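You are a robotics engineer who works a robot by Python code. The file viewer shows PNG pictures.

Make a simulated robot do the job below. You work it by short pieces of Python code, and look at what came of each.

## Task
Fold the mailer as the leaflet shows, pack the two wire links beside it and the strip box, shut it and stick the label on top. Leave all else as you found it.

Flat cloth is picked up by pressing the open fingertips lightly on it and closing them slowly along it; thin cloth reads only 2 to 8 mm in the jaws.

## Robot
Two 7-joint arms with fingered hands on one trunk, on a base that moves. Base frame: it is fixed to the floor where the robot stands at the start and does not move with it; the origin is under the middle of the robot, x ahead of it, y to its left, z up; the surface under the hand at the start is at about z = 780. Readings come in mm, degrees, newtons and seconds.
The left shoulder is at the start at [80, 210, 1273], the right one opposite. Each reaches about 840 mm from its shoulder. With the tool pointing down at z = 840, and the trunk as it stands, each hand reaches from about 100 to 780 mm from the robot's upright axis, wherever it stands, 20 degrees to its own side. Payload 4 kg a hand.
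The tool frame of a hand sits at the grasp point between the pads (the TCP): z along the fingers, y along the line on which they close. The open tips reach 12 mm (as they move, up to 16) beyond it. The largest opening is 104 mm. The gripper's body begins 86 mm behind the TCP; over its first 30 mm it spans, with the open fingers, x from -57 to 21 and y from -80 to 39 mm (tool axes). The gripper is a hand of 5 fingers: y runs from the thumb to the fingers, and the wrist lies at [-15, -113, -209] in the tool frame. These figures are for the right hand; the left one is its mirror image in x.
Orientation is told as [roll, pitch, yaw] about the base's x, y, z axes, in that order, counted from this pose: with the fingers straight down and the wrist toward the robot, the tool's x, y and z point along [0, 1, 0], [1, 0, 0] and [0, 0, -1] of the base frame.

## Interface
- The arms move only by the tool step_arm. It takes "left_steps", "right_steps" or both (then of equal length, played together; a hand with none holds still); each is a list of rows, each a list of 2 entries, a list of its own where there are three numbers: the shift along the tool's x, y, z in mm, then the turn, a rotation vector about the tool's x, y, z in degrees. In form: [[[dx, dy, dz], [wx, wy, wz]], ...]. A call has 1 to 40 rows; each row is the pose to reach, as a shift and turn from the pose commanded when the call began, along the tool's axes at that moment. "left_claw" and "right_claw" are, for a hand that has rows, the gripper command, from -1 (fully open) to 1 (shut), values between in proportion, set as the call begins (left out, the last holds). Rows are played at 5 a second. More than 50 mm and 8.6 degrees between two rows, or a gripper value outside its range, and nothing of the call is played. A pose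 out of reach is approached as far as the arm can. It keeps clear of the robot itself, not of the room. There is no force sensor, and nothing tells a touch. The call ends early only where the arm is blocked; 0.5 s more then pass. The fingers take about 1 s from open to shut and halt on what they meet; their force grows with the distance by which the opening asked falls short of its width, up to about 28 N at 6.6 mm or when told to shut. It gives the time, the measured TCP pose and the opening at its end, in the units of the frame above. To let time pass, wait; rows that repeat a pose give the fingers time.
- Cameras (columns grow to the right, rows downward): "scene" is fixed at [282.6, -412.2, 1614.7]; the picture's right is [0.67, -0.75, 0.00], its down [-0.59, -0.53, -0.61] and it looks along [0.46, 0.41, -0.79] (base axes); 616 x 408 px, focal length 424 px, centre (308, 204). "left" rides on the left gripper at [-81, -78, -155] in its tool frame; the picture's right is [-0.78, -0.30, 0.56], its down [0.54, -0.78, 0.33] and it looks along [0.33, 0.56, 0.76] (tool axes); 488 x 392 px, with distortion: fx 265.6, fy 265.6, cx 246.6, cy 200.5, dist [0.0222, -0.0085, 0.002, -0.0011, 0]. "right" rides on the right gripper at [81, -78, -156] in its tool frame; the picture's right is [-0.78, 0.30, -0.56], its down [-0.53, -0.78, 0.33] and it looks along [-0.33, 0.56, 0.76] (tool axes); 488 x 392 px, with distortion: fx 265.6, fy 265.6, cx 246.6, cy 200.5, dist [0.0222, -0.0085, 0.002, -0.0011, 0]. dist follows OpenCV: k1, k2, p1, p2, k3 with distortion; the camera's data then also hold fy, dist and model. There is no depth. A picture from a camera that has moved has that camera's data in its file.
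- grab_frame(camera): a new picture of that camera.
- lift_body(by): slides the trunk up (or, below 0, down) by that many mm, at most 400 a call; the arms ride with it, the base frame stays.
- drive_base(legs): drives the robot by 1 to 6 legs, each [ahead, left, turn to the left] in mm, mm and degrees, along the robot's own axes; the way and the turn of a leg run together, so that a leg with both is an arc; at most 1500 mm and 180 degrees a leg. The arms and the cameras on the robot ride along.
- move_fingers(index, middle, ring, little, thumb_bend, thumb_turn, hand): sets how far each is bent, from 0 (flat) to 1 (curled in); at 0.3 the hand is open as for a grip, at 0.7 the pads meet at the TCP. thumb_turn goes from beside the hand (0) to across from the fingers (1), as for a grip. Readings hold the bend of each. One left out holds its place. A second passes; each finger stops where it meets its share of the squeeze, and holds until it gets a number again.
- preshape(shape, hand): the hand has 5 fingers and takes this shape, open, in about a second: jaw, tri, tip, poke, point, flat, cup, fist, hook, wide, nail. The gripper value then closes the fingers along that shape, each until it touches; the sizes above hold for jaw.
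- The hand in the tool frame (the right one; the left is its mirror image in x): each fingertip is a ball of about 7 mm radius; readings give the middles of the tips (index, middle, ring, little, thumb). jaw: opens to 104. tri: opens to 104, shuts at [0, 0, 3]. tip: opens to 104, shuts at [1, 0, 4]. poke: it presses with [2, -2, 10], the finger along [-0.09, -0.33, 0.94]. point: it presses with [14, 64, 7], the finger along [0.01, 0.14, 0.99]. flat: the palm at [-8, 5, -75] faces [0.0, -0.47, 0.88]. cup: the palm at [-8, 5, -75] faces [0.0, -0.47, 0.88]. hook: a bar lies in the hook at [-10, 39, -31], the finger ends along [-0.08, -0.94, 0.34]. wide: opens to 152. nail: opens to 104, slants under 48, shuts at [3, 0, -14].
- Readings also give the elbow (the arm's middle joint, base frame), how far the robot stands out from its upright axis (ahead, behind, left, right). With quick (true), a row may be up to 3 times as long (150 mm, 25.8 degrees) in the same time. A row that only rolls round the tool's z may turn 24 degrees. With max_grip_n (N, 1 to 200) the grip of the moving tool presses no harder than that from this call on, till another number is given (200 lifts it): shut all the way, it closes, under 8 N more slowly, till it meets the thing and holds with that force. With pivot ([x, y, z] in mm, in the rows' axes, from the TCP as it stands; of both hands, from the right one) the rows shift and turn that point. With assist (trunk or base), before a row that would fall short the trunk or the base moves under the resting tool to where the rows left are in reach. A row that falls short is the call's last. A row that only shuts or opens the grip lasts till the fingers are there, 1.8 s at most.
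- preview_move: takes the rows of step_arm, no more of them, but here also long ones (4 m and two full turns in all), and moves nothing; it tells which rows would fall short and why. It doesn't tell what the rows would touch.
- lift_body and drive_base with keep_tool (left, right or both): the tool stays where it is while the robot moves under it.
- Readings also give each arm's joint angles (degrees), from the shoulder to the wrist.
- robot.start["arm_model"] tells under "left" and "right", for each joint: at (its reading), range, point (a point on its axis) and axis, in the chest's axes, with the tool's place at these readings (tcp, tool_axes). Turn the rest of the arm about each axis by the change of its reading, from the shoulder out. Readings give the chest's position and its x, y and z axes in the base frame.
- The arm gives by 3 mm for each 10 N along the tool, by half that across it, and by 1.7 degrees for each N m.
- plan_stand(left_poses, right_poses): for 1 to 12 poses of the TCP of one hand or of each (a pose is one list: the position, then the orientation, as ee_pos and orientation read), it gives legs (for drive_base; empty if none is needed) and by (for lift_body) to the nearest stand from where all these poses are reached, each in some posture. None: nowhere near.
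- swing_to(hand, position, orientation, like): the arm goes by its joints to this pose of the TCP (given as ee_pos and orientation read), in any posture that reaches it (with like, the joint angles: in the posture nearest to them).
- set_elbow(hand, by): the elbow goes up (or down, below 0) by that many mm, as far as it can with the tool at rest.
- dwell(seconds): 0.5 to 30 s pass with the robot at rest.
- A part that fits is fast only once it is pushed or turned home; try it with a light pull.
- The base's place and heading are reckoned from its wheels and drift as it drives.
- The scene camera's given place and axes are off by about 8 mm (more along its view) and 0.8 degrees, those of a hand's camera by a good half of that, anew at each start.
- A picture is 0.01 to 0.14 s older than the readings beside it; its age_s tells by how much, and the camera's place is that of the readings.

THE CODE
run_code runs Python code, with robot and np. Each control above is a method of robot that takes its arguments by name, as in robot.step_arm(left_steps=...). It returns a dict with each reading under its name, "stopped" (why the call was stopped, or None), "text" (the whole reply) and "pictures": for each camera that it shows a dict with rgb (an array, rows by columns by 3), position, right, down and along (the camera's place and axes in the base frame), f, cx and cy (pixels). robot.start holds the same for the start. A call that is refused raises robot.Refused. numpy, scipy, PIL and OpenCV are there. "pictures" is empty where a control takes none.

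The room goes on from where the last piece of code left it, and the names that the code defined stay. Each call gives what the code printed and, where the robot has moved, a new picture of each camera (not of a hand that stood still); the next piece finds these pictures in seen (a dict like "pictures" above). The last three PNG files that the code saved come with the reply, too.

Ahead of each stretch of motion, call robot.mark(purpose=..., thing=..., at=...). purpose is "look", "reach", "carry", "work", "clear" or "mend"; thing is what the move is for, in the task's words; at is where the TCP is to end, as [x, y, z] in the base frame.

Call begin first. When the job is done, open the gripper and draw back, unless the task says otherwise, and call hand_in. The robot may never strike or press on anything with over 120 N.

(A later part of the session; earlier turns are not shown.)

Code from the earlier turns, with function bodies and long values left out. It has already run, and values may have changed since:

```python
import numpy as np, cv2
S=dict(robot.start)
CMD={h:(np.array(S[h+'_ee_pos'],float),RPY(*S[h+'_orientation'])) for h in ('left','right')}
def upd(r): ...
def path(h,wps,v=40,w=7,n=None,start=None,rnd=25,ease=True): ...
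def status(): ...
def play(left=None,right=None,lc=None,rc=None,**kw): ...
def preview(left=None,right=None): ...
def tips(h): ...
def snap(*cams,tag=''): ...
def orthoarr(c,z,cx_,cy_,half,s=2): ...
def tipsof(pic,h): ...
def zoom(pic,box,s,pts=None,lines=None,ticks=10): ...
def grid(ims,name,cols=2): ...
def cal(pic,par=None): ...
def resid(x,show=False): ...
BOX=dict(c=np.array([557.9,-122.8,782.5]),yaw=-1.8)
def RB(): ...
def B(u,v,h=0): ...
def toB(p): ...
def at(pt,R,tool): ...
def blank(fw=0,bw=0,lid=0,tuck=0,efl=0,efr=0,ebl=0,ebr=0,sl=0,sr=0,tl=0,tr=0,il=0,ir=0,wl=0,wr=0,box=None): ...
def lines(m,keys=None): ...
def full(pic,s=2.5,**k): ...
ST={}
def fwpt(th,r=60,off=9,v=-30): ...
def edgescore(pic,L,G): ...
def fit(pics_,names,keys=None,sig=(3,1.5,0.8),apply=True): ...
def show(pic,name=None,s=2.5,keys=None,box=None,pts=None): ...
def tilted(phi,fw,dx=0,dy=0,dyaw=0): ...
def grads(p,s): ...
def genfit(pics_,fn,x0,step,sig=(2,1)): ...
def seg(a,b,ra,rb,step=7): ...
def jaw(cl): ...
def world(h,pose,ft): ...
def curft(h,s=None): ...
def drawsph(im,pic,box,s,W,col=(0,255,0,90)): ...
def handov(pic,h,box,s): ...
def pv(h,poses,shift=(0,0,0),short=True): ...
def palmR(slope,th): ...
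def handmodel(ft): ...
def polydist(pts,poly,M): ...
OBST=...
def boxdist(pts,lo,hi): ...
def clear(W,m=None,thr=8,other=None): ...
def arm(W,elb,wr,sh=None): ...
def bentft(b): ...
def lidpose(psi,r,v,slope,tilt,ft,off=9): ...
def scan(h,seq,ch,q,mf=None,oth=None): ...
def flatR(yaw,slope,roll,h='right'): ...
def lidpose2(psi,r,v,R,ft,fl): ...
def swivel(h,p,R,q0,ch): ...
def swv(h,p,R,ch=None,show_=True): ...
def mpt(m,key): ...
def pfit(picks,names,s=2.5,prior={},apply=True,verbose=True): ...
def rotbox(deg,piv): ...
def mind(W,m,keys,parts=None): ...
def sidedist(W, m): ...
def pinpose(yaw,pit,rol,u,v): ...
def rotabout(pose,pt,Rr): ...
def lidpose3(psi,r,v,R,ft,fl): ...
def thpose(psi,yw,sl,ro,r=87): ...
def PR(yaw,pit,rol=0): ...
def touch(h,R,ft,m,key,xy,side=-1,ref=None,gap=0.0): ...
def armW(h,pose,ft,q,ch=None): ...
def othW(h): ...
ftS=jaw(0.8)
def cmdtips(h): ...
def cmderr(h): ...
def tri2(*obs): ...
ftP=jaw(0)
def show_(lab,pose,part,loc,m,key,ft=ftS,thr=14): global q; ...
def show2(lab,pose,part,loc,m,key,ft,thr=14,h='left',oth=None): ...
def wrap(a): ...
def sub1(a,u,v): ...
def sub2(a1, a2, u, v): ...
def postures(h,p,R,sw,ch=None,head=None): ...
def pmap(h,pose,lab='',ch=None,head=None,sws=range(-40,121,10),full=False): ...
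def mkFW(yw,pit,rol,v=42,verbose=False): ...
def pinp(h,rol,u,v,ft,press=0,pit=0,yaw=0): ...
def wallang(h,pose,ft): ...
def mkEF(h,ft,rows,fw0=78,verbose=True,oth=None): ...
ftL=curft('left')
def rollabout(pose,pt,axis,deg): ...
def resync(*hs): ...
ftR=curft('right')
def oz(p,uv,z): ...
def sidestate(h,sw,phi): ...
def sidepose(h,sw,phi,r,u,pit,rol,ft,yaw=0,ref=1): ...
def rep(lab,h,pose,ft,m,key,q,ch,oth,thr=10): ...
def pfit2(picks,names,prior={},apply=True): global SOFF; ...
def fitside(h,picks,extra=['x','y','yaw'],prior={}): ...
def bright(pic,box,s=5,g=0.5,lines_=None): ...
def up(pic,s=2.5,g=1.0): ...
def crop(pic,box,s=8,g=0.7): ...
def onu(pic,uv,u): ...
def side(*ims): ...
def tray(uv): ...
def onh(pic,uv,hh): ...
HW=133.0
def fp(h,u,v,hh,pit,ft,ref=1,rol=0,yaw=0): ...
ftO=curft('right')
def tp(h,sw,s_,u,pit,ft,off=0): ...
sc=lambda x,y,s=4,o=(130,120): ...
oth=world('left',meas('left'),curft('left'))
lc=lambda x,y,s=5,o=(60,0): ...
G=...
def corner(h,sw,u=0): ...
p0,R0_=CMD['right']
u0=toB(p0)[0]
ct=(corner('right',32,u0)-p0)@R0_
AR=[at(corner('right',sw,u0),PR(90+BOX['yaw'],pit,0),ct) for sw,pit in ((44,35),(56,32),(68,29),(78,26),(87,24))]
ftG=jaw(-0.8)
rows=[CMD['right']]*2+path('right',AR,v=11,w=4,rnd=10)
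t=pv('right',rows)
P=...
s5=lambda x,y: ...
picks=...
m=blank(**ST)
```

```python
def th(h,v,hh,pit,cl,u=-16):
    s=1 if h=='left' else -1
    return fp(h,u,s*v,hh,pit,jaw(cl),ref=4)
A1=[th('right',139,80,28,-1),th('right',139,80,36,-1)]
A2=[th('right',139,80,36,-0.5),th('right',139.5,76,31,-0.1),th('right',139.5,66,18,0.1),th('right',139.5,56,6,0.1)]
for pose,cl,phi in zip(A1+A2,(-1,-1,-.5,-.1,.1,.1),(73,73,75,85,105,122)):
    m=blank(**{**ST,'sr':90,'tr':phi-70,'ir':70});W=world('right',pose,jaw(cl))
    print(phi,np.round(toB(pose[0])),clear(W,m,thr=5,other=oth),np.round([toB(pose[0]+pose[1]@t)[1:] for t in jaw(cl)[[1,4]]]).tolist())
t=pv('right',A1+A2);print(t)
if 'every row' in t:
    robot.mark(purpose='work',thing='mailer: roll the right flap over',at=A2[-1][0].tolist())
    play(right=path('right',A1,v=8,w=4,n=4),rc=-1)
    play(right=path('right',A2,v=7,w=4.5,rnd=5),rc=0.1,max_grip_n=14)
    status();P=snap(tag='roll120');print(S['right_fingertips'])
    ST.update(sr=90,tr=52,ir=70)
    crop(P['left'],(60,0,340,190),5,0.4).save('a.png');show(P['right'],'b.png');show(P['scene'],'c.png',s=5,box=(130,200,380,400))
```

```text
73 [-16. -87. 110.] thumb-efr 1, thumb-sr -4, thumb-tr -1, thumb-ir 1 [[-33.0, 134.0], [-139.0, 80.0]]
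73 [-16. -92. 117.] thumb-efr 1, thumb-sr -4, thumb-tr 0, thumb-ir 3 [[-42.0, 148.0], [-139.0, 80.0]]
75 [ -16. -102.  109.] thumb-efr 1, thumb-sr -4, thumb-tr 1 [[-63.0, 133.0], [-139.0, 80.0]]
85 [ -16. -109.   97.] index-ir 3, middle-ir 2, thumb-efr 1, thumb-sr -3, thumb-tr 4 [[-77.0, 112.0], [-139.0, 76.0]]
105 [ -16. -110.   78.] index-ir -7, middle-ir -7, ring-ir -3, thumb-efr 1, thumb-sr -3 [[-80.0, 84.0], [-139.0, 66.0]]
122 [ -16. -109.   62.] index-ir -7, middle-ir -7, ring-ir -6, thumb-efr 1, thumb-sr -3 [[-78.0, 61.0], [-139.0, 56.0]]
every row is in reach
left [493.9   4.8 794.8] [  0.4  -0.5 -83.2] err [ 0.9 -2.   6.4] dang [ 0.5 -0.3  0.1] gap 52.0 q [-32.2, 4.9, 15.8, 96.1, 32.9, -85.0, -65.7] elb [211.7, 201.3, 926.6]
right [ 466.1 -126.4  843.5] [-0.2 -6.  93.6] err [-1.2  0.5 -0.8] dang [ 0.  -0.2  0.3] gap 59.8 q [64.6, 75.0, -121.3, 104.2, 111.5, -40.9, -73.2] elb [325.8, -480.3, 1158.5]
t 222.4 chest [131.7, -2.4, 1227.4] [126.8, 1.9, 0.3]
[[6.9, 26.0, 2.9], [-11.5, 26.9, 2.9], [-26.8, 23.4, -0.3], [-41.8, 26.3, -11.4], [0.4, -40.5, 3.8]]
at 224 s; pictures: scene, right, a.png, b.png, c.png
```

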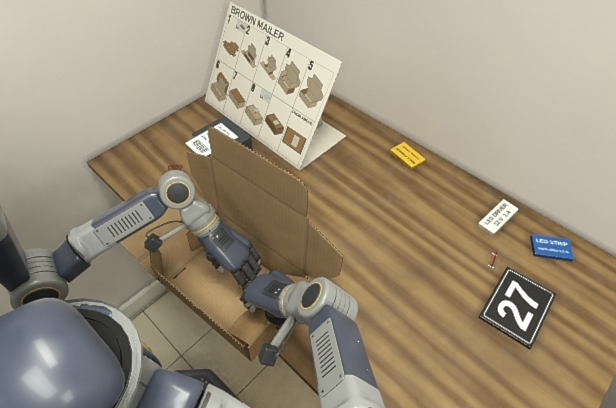

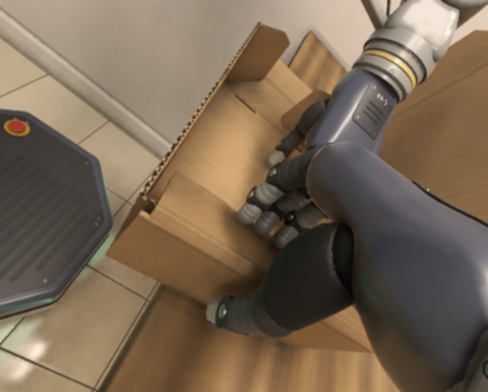

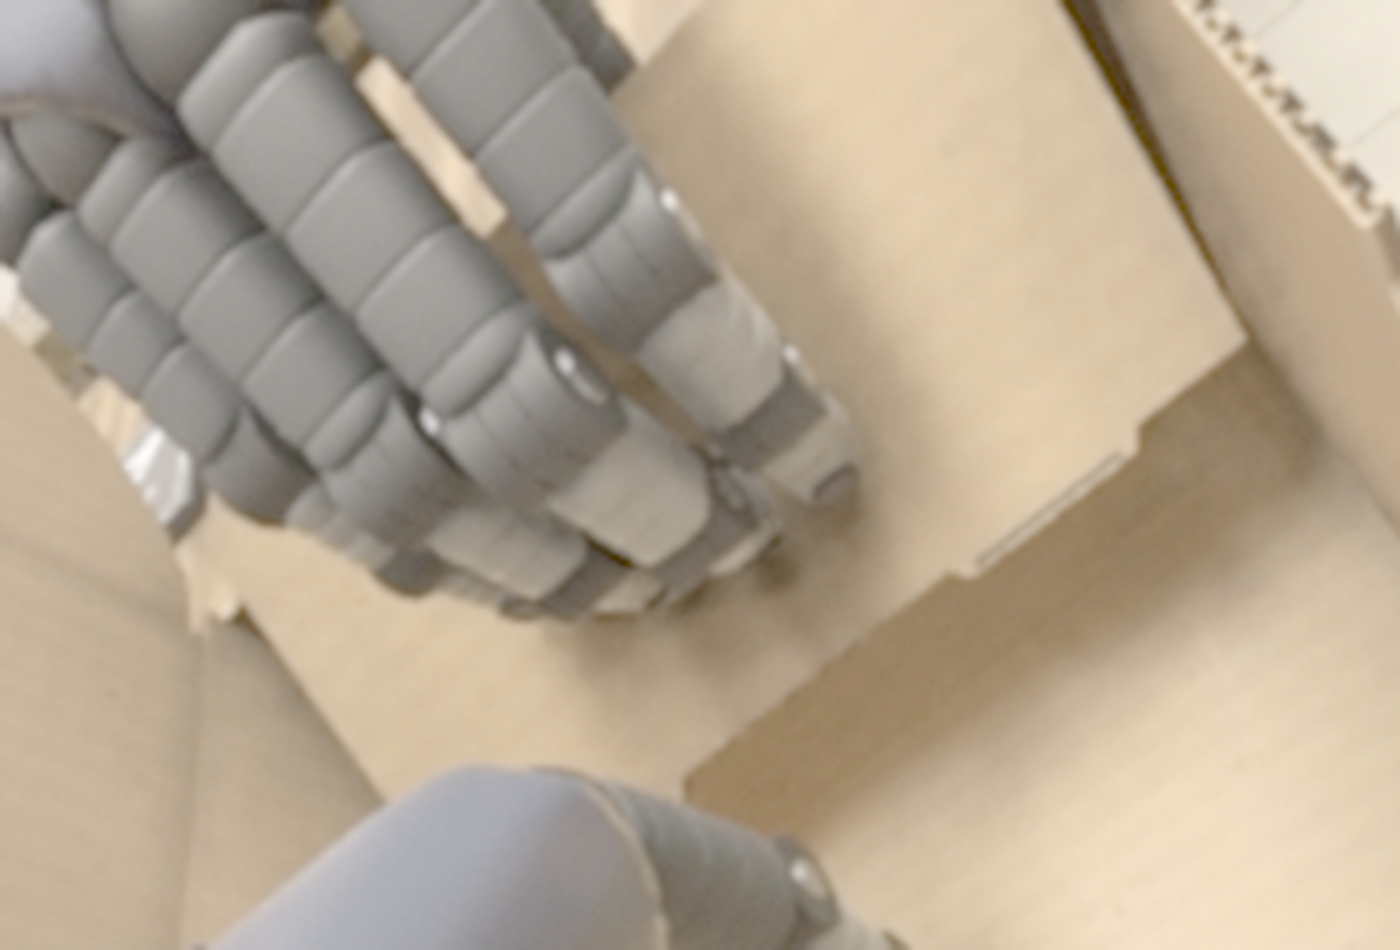

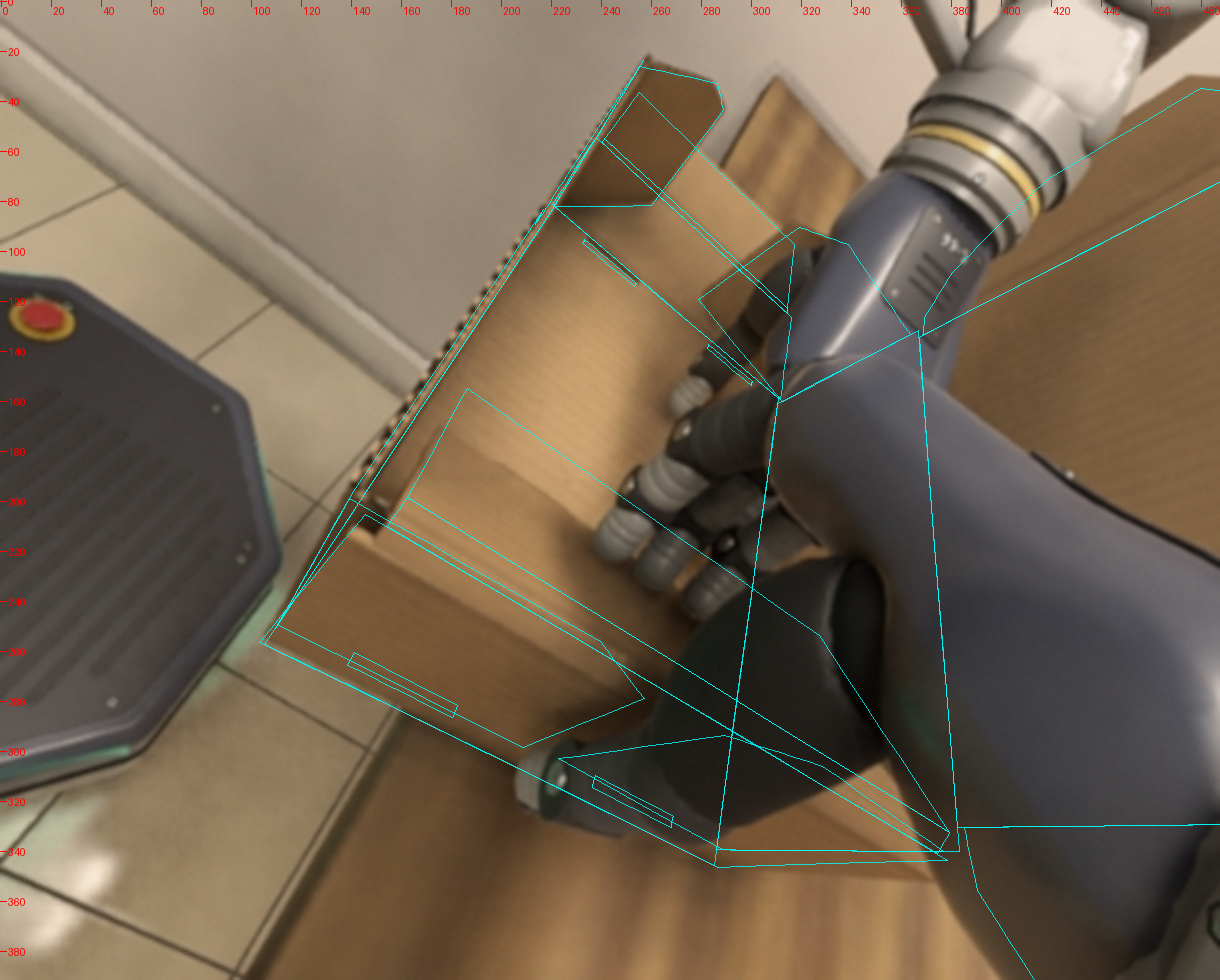

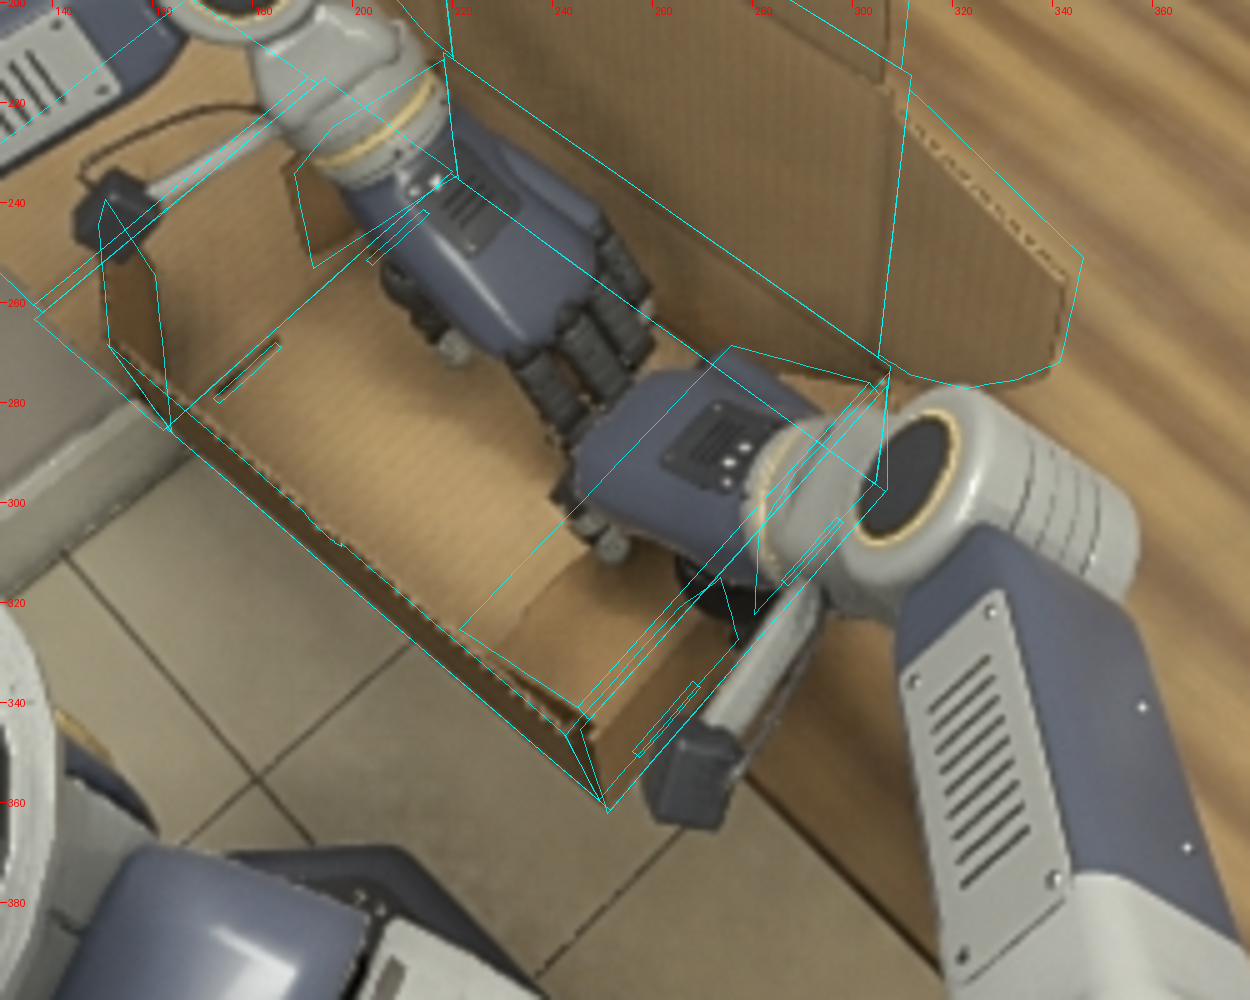

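```python
def tc(h,v,hh,pit,u=-16):
    s=1 if h=='left' else -1
    return (B(u,s*v,hh),PR(-s*90+BOX['yaw'],pit,0))
A3=[tc('right',101,58,5),tc('right',101,51,2),tc('right',104,44,0)]
robot.mark(purpose='work',thing='mailer: roll the right flap down inside',at=A3[-1][0].tolist())
play(right=path('right',A3,v=4.5,w=3,rnd=3),rc=0.3)
status();P=snap(tag='roll146');print(S['right_fingertips']);print(np.round([toB(t) for t in tips('right')]))
ST.update(sr=90,tr=72,ir=74)
crop(P['left'],(60,0,340,190),5,0.5).save('a.png');show(P['right'],'b.png');show(P['scene'],'c.png',s=5,box=(130,200,380,400))
```

```text
left [493.8   4.2 795.2] [  0.3  -0.4 -83.3] err [ 0.8 -2.6  6.8] dang [ 0.6 -0.2  0. ] gap 52.8 q [-32.2, 4.9, 15.8, 95.9, 32.8, -84.8, -65.8] elb [210.7, 201.7, 931.6]
right [ 466.8 -124.   825.5] [ 0.   0.  93.6] err [-0.3 -1.7 -1. ] dang [ 0.  -0.   0.3] gap 32.3 q [57.2, 77.8, -125.1, 104.0, 104.8, -35.4, -62.9] elb [359.1, -466.7, 1176.1]
t 227.3 chest [132.6, -3.5, 1229.7] [126.8, 1.9, 0.3]
[[6.6, 13.9, 2.7], [-10.7, 14.5, 2.8], [-26.8, 13.2, 0.8], [-41.8, 15.0, -12.0], [-0.7, -33.1, 2.9]]
[[ -23.  -92.   40.]
 [  -6.  -91.   40.]
 [  10.  -92.   42.]
 [  25.  -90.   55.]
 [ -15. -139.   40.]]
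at 228 s; pictures: scene, right, a.png, b.png, c.png
```

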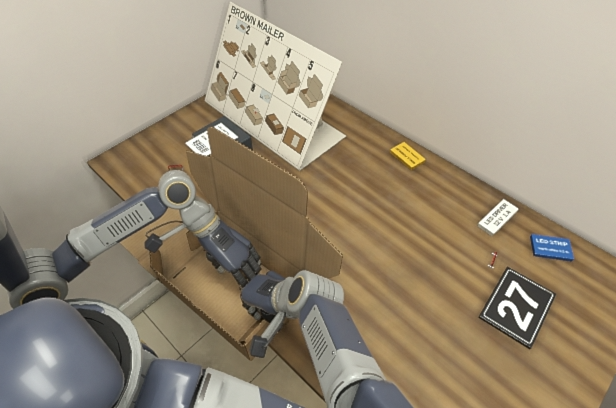

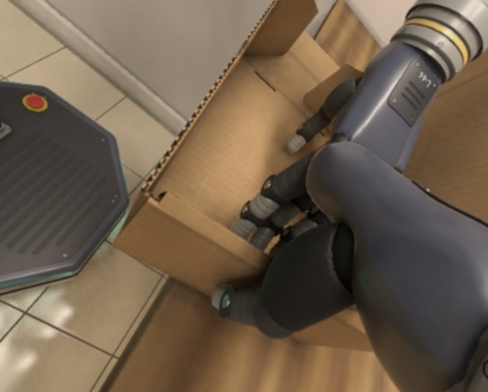

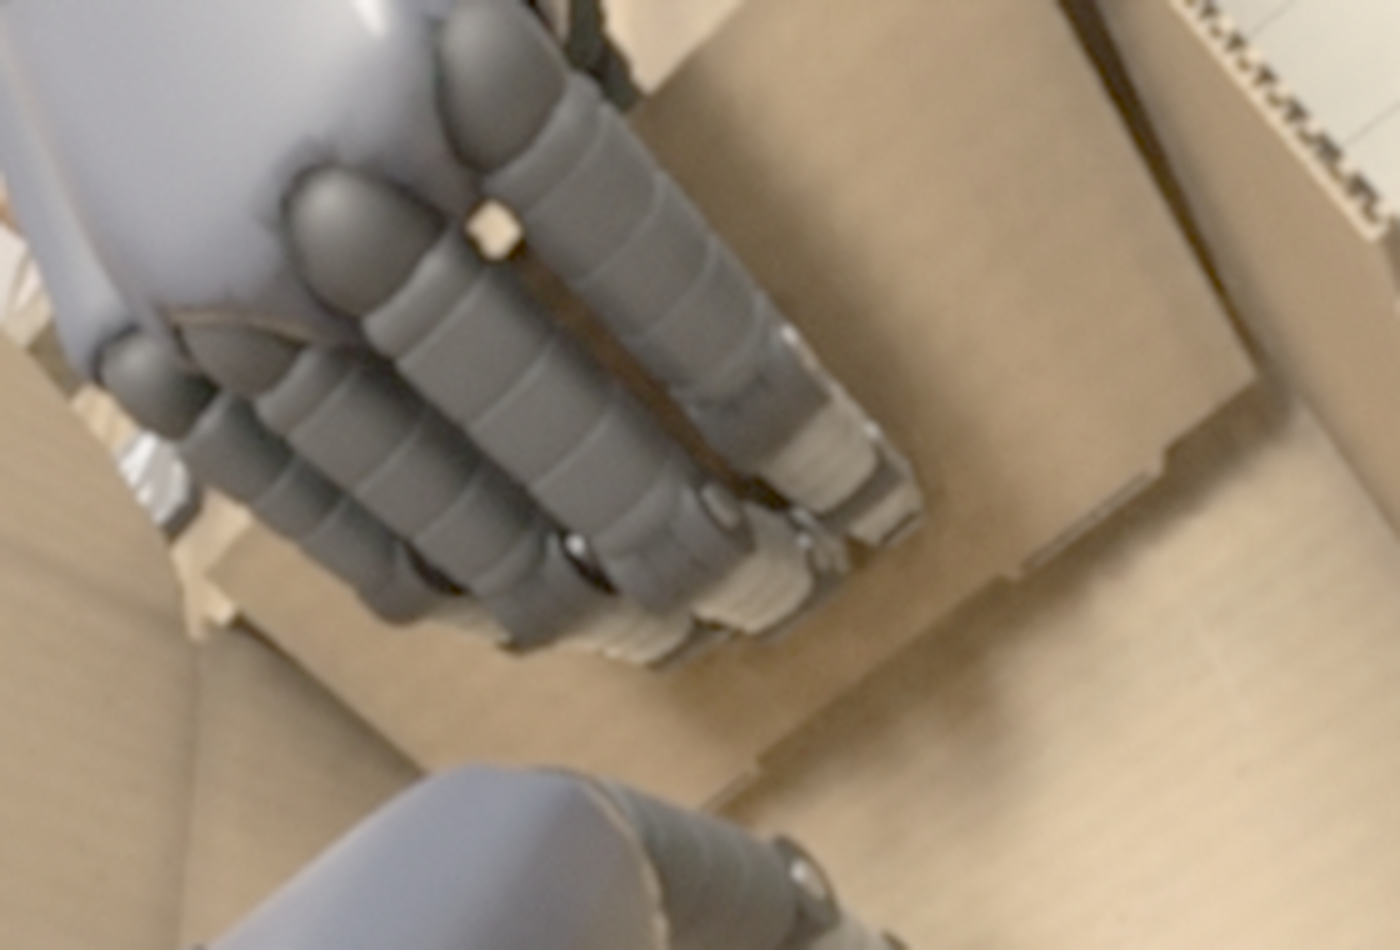

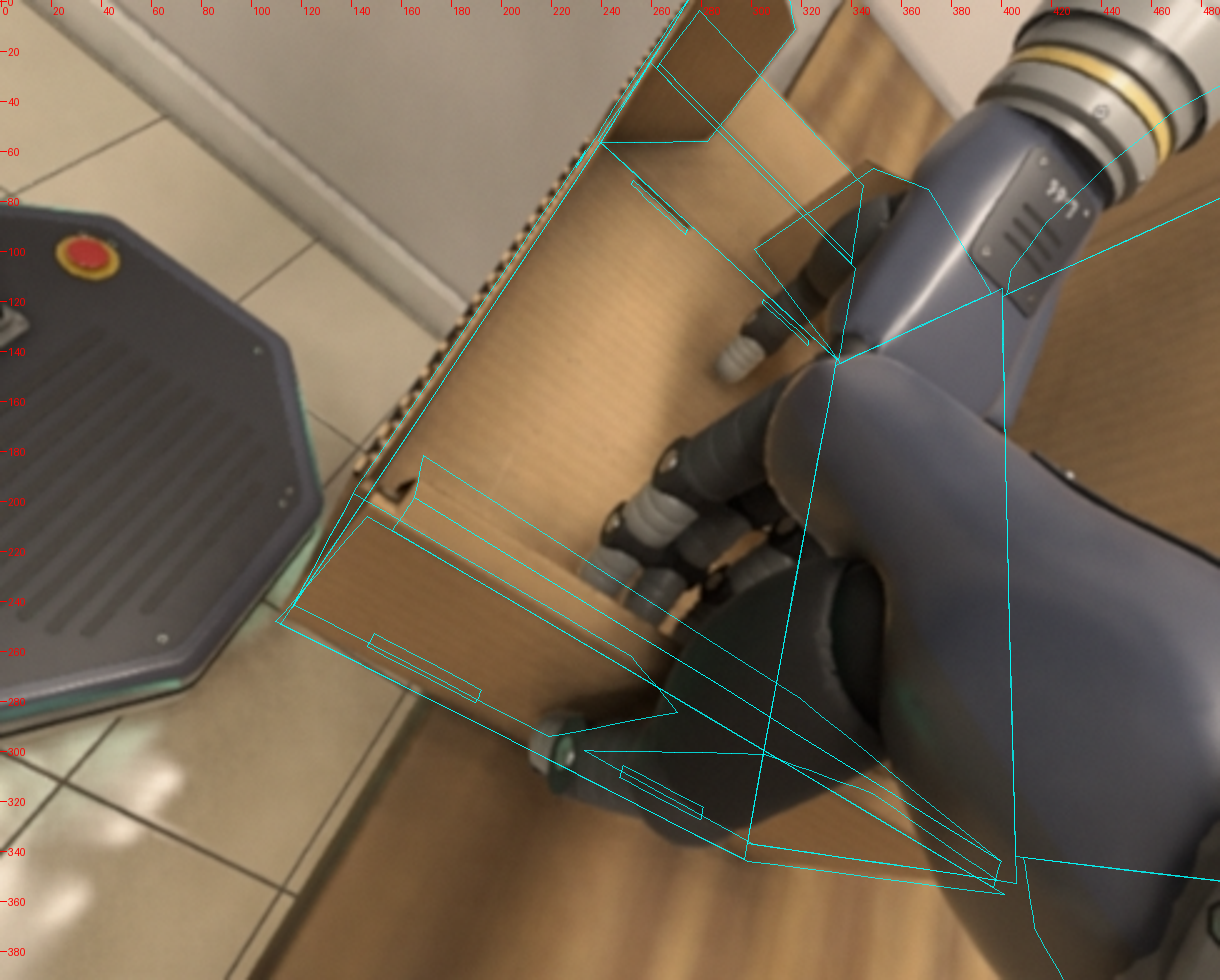

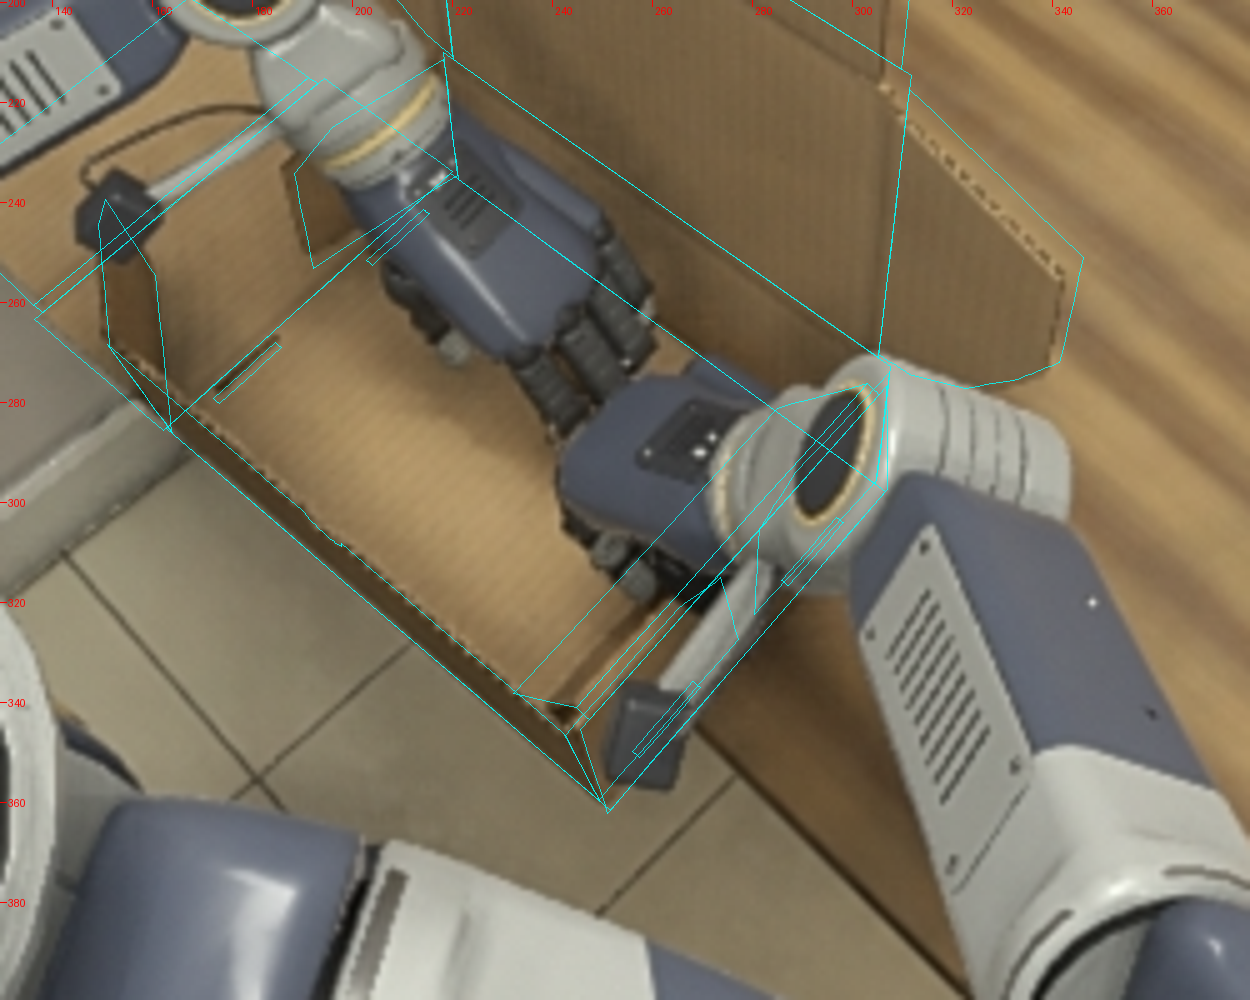

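```python
A4=[tc('right',114,41,-1),tc('right',126,39,-2)]
robot.mark(purpose='work',thing='mailer: pinch the right flap home, tabs into the slots',at=A4[-1][0].tolist())
play(right=path('right',A4,v=4,w=3,rnd=3),rc=1,max_grip_n=200)
status();P=snap(tag='roll home');print(S['right_fingertips']);print(np.round([toB(t) for t in tips('right')]))
ST.update(sr=90,tr=90,ir=90)
crop(P['left'],(60,0,340,190),5,0.5).save('a.png');show(P['right'],'b.png');show(P['scene'],'c.png',s=5,box=(130,200,380,400))
```

```text
left [492.8   8.7 795.3] [  0.4  -0.4 -83.2] err [-0.2  1.9  6.9] dang [ 0.6 -0.3  0.1] gap 51.5 q [-32.2, 4.9, 15.9, 95.9, 32.7, -84.9, -65.9] elb [210.7, 201.7, 931.6]
right [ 468.1 -138.2  824.6] [ 0.1  1.4 93.4] err [-0.2  6.1  3.1] dang [0.6 0.1 0.1] gap 0.0 q [59.1, 78.2, -125.3, 103.7, 104.8, -36.8, -64.5] elb [350.3, -470.3, 1178.6]
t 229.8 chest [132.0, 0.7, 1229.4] [126.8, 2.0, 0.3]
[[5.8, 1.7, 3.3], [-9.9, 2.4, 5.6], [-27.5, 2.1, -0.8], [-43.2, 1.9, -12.2], [0.1, -16.8, 1.8]]
[[ -22. -118.   39.]
 [  -6. -118.   36.]
 [  12. -118.   43.]
 [  27. -118.   54.]
 [ -16. -137.   41.]]
at 230 s; pictures: scene, right, a.png, b.png, c.png
```

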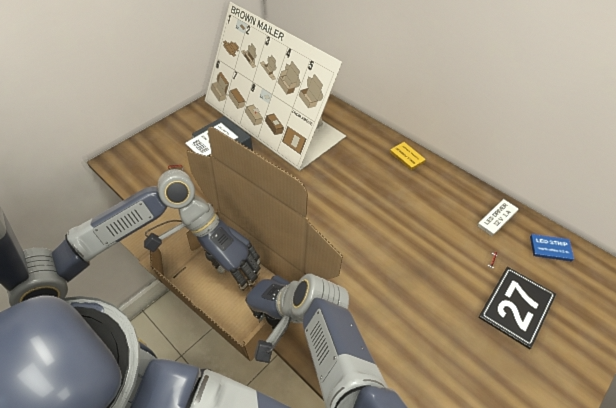

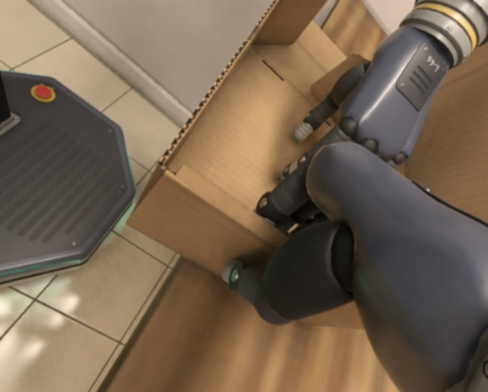

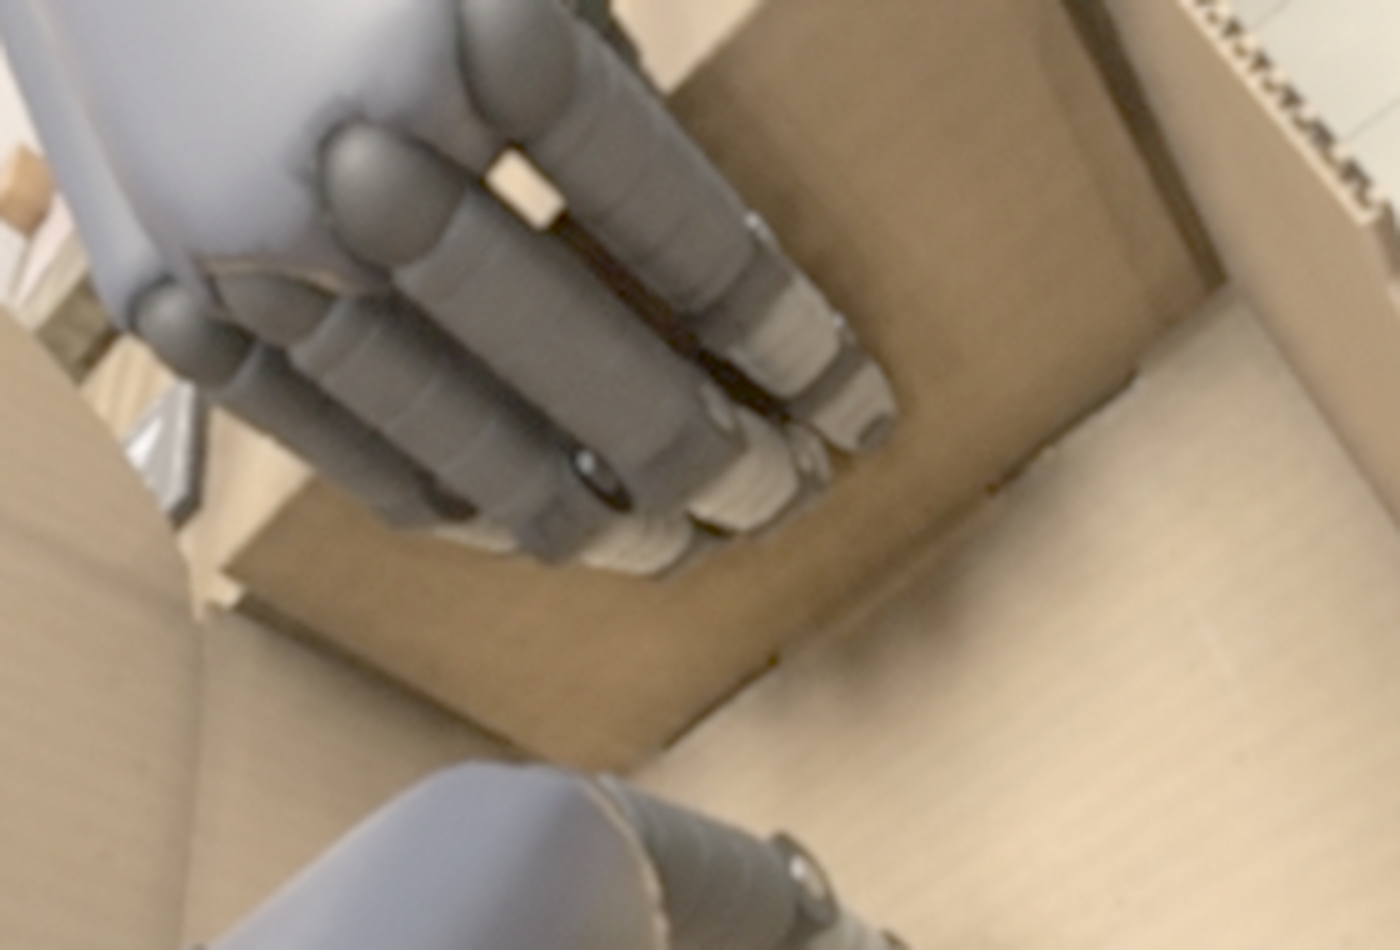

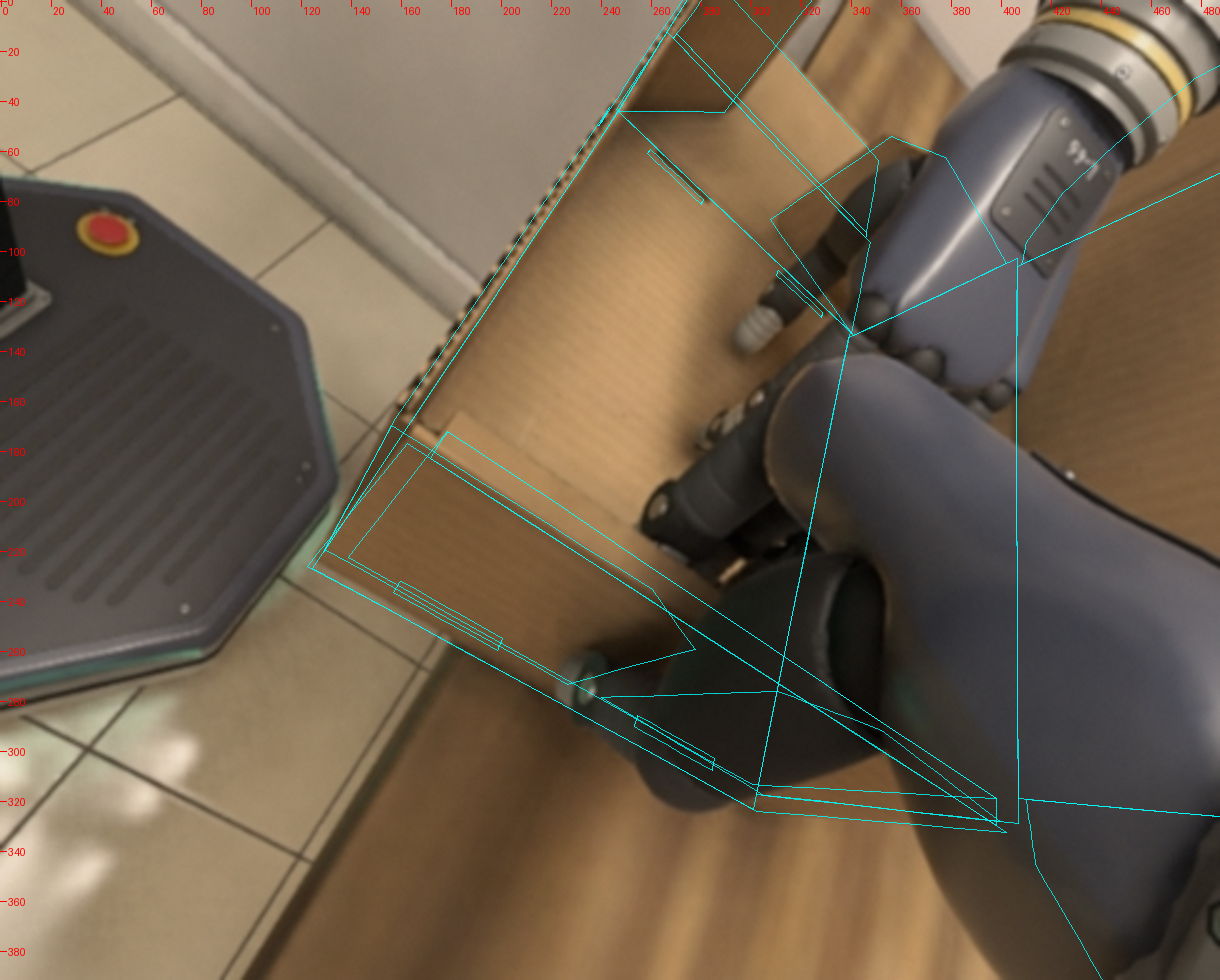

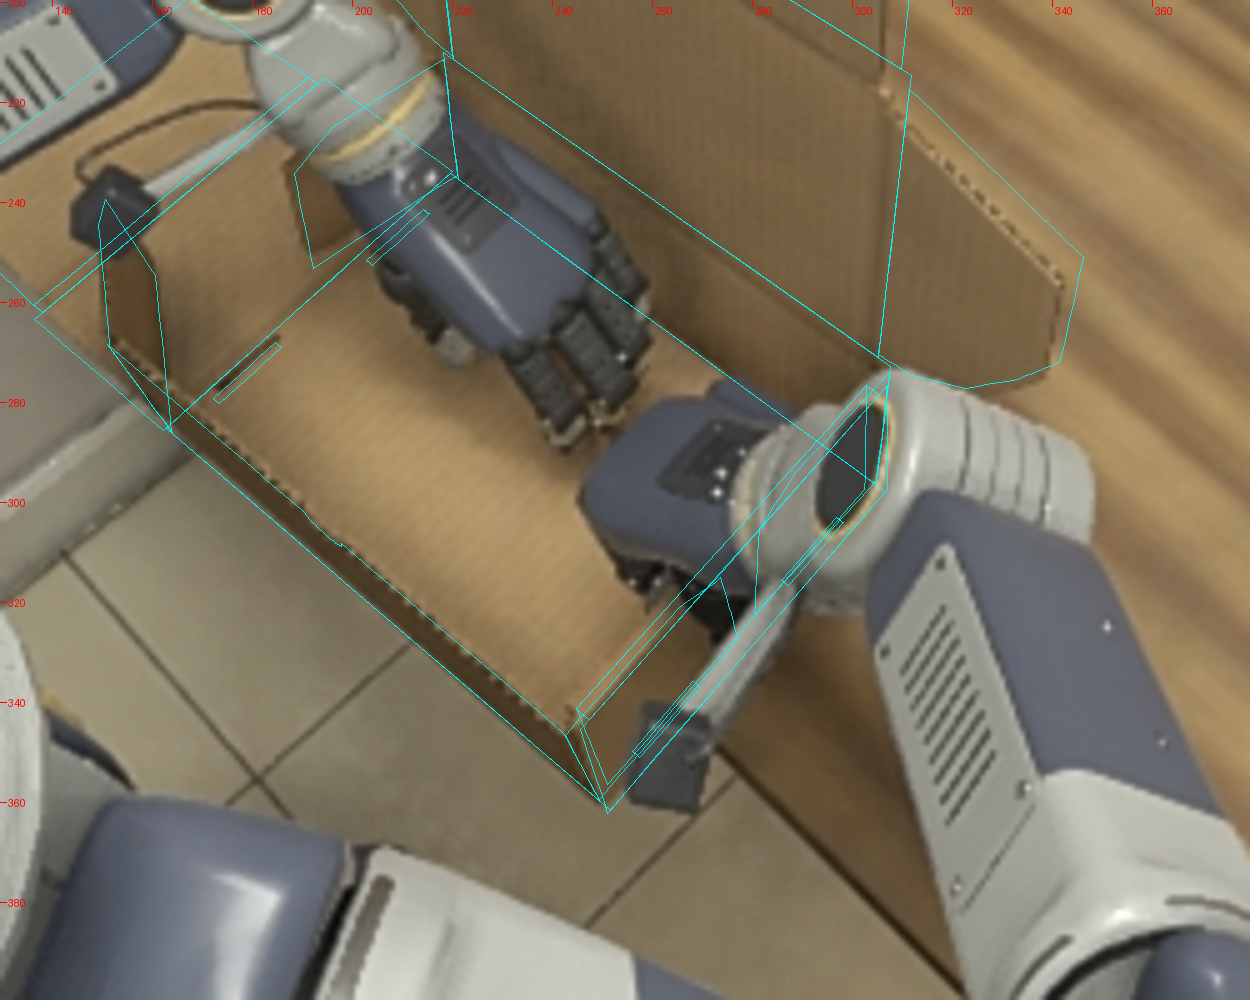

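```python
ST.update(sr=90,tr=90,ir=90,efr=90,ebr=90,bw=86.5,fw=87)
print(ftL,OBST)
m=blank(**ST)
pinR=pinp('right',0,22,-25,ftP,press=10,yaw=-4)
WR=world('right',pinR,ftP);print(np.round(toB(pinR[0])),clear(WR,{k:v for k,v in m.items() if k!='base'},thr=15))
print(pv('right',[tc('right',122,112,0),(pinR[0]+[0,0,100],pinR[1]),pinR]))
EL=mkEF('left',ftL,[(22,62,-72,38,87),(45,63,-78,38,87),(68,64,-85,38,87),(90,65,-92,38,87),(106,66,-97,38,87)],oth=WR)
pl0=CMD['left']
upL=[(pl0[0]+[0,0,40],pl0[1]),(B(0,70,125),PR(-83,0,0)),(EL[0][0]+[0,0,100],EL[0][1])]
print(pv('left',upL+EL))
for p_ in (upL[-1],EL[0],EL[-1]): pmap('left',p_)
```

```text
[[ 29.6  99.9 -34.6]
 [-11.2  12.2   4.1]
 [-28.6  13.    0.5]
 [-41.6  15.2 -12.1]
 [ -0.1 -13.2   2.9]] {'cabinet': ((-500, -900, 0), (255, -324, 952)), 'table': ((438, -690, 745), (1120, -300, 781.0)), 'stand': ((645, 245, 780), (795, 375, 862)), 'leaflet': ((832, 110, 780), (1020, 540, 1130)), 'plate': ((778, -545, 780), (930, -430, 794)), 'label': ((610, 245, 850), (795, 375, 866)), 'link2': ((570, 315, 780), (620, 365, 803)), 'table2': ((444, -300, 745), (1120, 50, 781.0)), 'table3': ((451, 50, 745), (1120, 560, 781.0)), 'wall': ((-500, 565, 0), (1200, 700, 2000))}
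[ 25. -25.   2.] index-TABLE2 -6, middle-TABLE2 -7, ring-TABLE2 -3, little-bw 7, little-TABLE2 12, thumb-TABLE2 -6, palm-bw 6, palm-lid 9
every row is in reach
efl22 [385. 270. 787.] index [-38.  62.  -8.] next 41 wr [358. 381. 996.] middle-il -8, ring-il -5, little-il 8, thumb-il -8
efl45 [420. 262. 788.] index [-38.  63.  -8.] next 47 wr [404. 375. 997.] middle-il -7, ring-il -4, ring-TABLE3 -1, little-il 9, thumb-il -7
efl68 [451. 243. 789.] index [-38.  64.  -9.] next 53 wr [449. 357. 998.] middle-tl 6, middle-il -6, middle-TABLE3 -3, ring-il -3, ring-TABLE3 0, thumb-il -6, thumb-TABLE3 -3
efl90 [473. 218. 789.] index [-38.  65.  -9.] next 58 wr [486. 331. 998.] middle-sl -6, middle-tl -6, middle-il -1, middle-TABLE3 -3, ring-sl -2, ring-tl -2, ring-il 2, ring-TABLE3 1, thumb-il -6, thumb-TABLE3 -3
efl106 [484. 196. 789.] index [-38.  66.  -9.] next 62 wr [506. 308. 998.] middle-sl -6, middle-TABLE3 -3, ring-sl -2, ring-TABLE3 1, thumb-sl -4, thumb-tl -6, thumb-il -4, thumb-TABLE3 -3
every row is in reach
 [385. 270. 887.]
    q2q6 -- sw [30, 40, 50, 60, 70] best 50 [-48, -40, 68, 124, 73, -91, -69] [69, 367, 1013]
    q2q6 -+ sw [30, 40, 50, 60, 70] best 50 [-48, -40, 68, 124, -107, 91, 111] [69, 367, 1013]
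    q2q6 +- sw [120] best 120 [100, 103, -128, 127, 126, -32, -81] [153, 503, 1279]
    q2q6 ++ sw [120] best 120 [100, 103, -128, 127, -54, 32, 99] [153, 503, 1279]
 [385. 270. 787.]
    q2q6 -- sw [0, 10, 20, 30, 40, 50, 60, 70, 80, 90] best 50 [-40, -36, 54, 109, 65, -80, -84] [60, 337, 1000]
    q2q6 -+ sw [0, 10, 20, 30, 40, 50, 60, 70, 80, 90] best 50 [-40, -36, 54, 109, -115, 80, 96] [60, 337, 1000]
    q2q6 +- sw [110, 120] best 110 [101, 83, -137, 113, 109, -33, -81] [146, 501, 1173]
    q2q6 ++ sw [110, 120] best 110 [101, 83, -137, 113, -71, 33, 99] [146, 501, 1173]
 [484. 196. 789.]
    q2q6 +- sw [0, 10, 20, 30, 40, 50, 60, 70, 80, 90, 100, 110, 120] best 80 [77, 64, -114, 97, 99, -60, -80] [265, 468, 1082]
    q2q6 ++ sw [0, 10, 20, 30, 40, 50, 60, 70, 80, 90, 100, 110, 120] best 80 [77, 64, -114, 97, -81, 60, 100] [265, 468, 1082]
    q2q6 -- sw [10, 20, 30, 40, 50, 60, 70, 80] best 30 [-90, -20, 88, 96, 57, -94, -87] [210, 333, 954]
    q2q6 -+ sw [10, 20, 30, 40, 50, 60, 70, 80] best 30 [-90, -20, 88, 96, -123, 94, 93] [210, 333, 954]
at 230 s; pictures: scene
```

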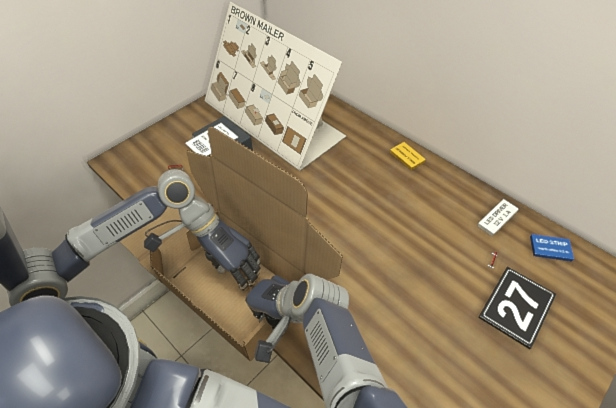

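```python
pinR=pinp('right',0,12,-25,ftP,press=10,yaw=-10)
WR=world('right',pinR,ftP);print(np.round(toB(pinR[0])),clear(WR,{k:v for k,v in m.items() if k!='base'},thr=15))
EL=mkEF('left',ftR,[(20,62,-72,38,87),(45,63,-78,38,87),(68,64,-85,38,87),(90,65,-92,38,87),(106,66,-97,38,87)],oth=WR)
hovL=(EL[0][0]+[-8,8,45],EL[0][1])
upL=[(pl0[0]+[0,0,45],pl0[1]),(B(0,60,125),PR(-83,0,0)),(B(-60,230,125),PR(-72,0,0)),hovL]
wR=[tc('right',124,70,0),tc('right',118,116,0),(pinR[0]+[0,-8,108],pinR[1]),(pinR[0]+[0,0,40],pinR[1]),pinR]
Lr=[CMD['left']]*2+path('left',upL,v=34,w=6,rnd=25);Rr=[CMD['right']]*2+path('right',wR,v=25,w=6,rnd=18)
print(len(Lr),len(Rr))
m=blank(**ST)
for i in range(max(len(Lr),len(Rr))):
    a=Lr[min(i,len(Lr)-1)];b=Rr[min(i,len(Rr)-1)];Wl=world('left',a,ftS);Wr=world('right',b,ftP)
    print(i,'L',clear(Wl,m,thr=6,other=Wr),'| R',clear(Wr,m,thr=5))
print(pv('left',Lr),pv('right',Rr))
```

```text
[ 15. -25.   2.] index-TABLE2 -6, middle-TABLE2 -7, ring-TABLE2 -3, little-bw 13, little-TABLE2 12, thumb-TABLE2 -6, palm-bw 15
efl20 [369. 249. 808.] index [-38.  62.  -9.] next 20 wr [ 342.  360. 1017.] 
efl45 [404. 242. 809.] index [-38.  63.  -9.] next 28 wr [ 388.  355. 1018.] 
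efl68 [433. 225. 810.] index [-38.  64.  -9.] next 34 wr [ 431.  339. 1019.] 
efl90 [453. 202. 811.] index [-38.  65.  -8.] next 39 wr [ 466.  316. 1020.] 
efl106 [462. 183. 811.] index [-38.  66.  -8.] next 42 wr [ 485.  295. 1020.] 
16 16
0 L index-base -6, index-TABLE2 -3, middle-base -6, middle-TABLE2 -3, ring-base -2, ring-TABLE2 1, thumb-base -7, thumb-TABLE2 -4 | R 
1 L index-base -6, index-TABLE2 -3, middle-base -6, middle-TABLE2 -3, ring-base -2, ring-TABLE2 1, thumb-base -7, thumb-TABLE2 -4 | R 
2 L  | R 
3 L  | R 
4 L  | R 
5 L  | R 
6 L  | R 
7 L  | R 
8 L  | R 
9 L  | R 
10 L  | R 
11 L  | R 
12 L  | R 
13 L  | R 
14 L  | R 
15 L  | R index-base -8, index-TABLE2 -6, middle-base -7, middle-TABLE2 -7, ring-base -6, ring-TABLE2 -3, thumb-base -9, thumb-TABLE2 -6
every row is in reach every row is in reach
at 230 s; pictures: scene
```

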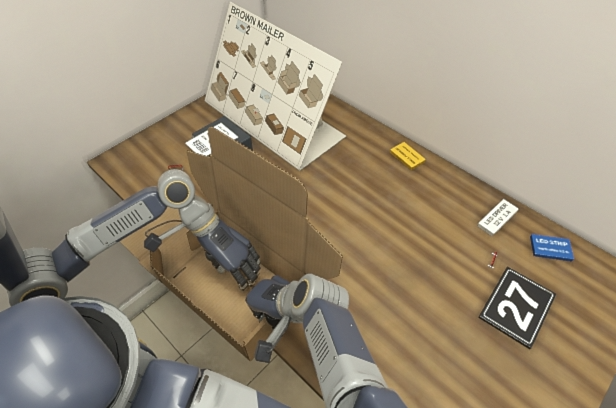

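```python
hv=(pinR[0]+[0,0,22],pinR[1])
Rr=[CMD['right']]*2+path('right',wR[:3]+[hv],v=25,w=6,rnd=18)+path('right',[pinR],n=4,start=hv,ease=False)
robot.mark(purpose='reach',thing='mailer: right hand pins the base, left hand goes to the front left ear',at=hovL[0].tolist())
play(left=Lr,right=Rr,lc=0.8,rc=0)
upd(robot.move_fingers(hand='left',index=0.12))
status();P=snap(tag='swap2');print(S['left_fingertips'],S['left_bend'])
show(P['left'],'a.png');show(P['right'],'b.png');show(P['scene'],'c.png',s=4,box=(100,120,380,400))
```

```text
left [362.6 259.5 852.1] [  0.1  -0.4 -68.5] err [ 1.6  2.4 -1. ] dang [-0.3 -0.2  0.2] gap 99.5 q [-37.9, -38.4, 62.7, 120.5, 70.7, -92.0, -78.2] elb [45.4, 315.1, 1000.1]
right [492.7 -39.3 794.8] [-0.3 -0.2 83.2] err [-0.8  2.4  9.8] dang [ 0.2 -0.3 -0.1] gap 51.4 q [37.3, 75.9, -128.6, 97.6, 85.5, -19.6, -25.9] elb [437.5, -401.7, 1165.1]
t 242.6 chest [130.4, -0.2, 1229.0] [126.8, 1.9, 0.3]
[[-9.2, 78.8, -9.8], [12.2, 33.8, 3.5], [27.0, 34.3, 0.1], [43.3, 36.0, -11.8], [-0.2, -33.7, 2.8]] [0.16, 0.5, 0.5, 0.5, 0.49, 1.0]
at 243 s; pictures: scene, right, left, a.png, b.png, c.png
```

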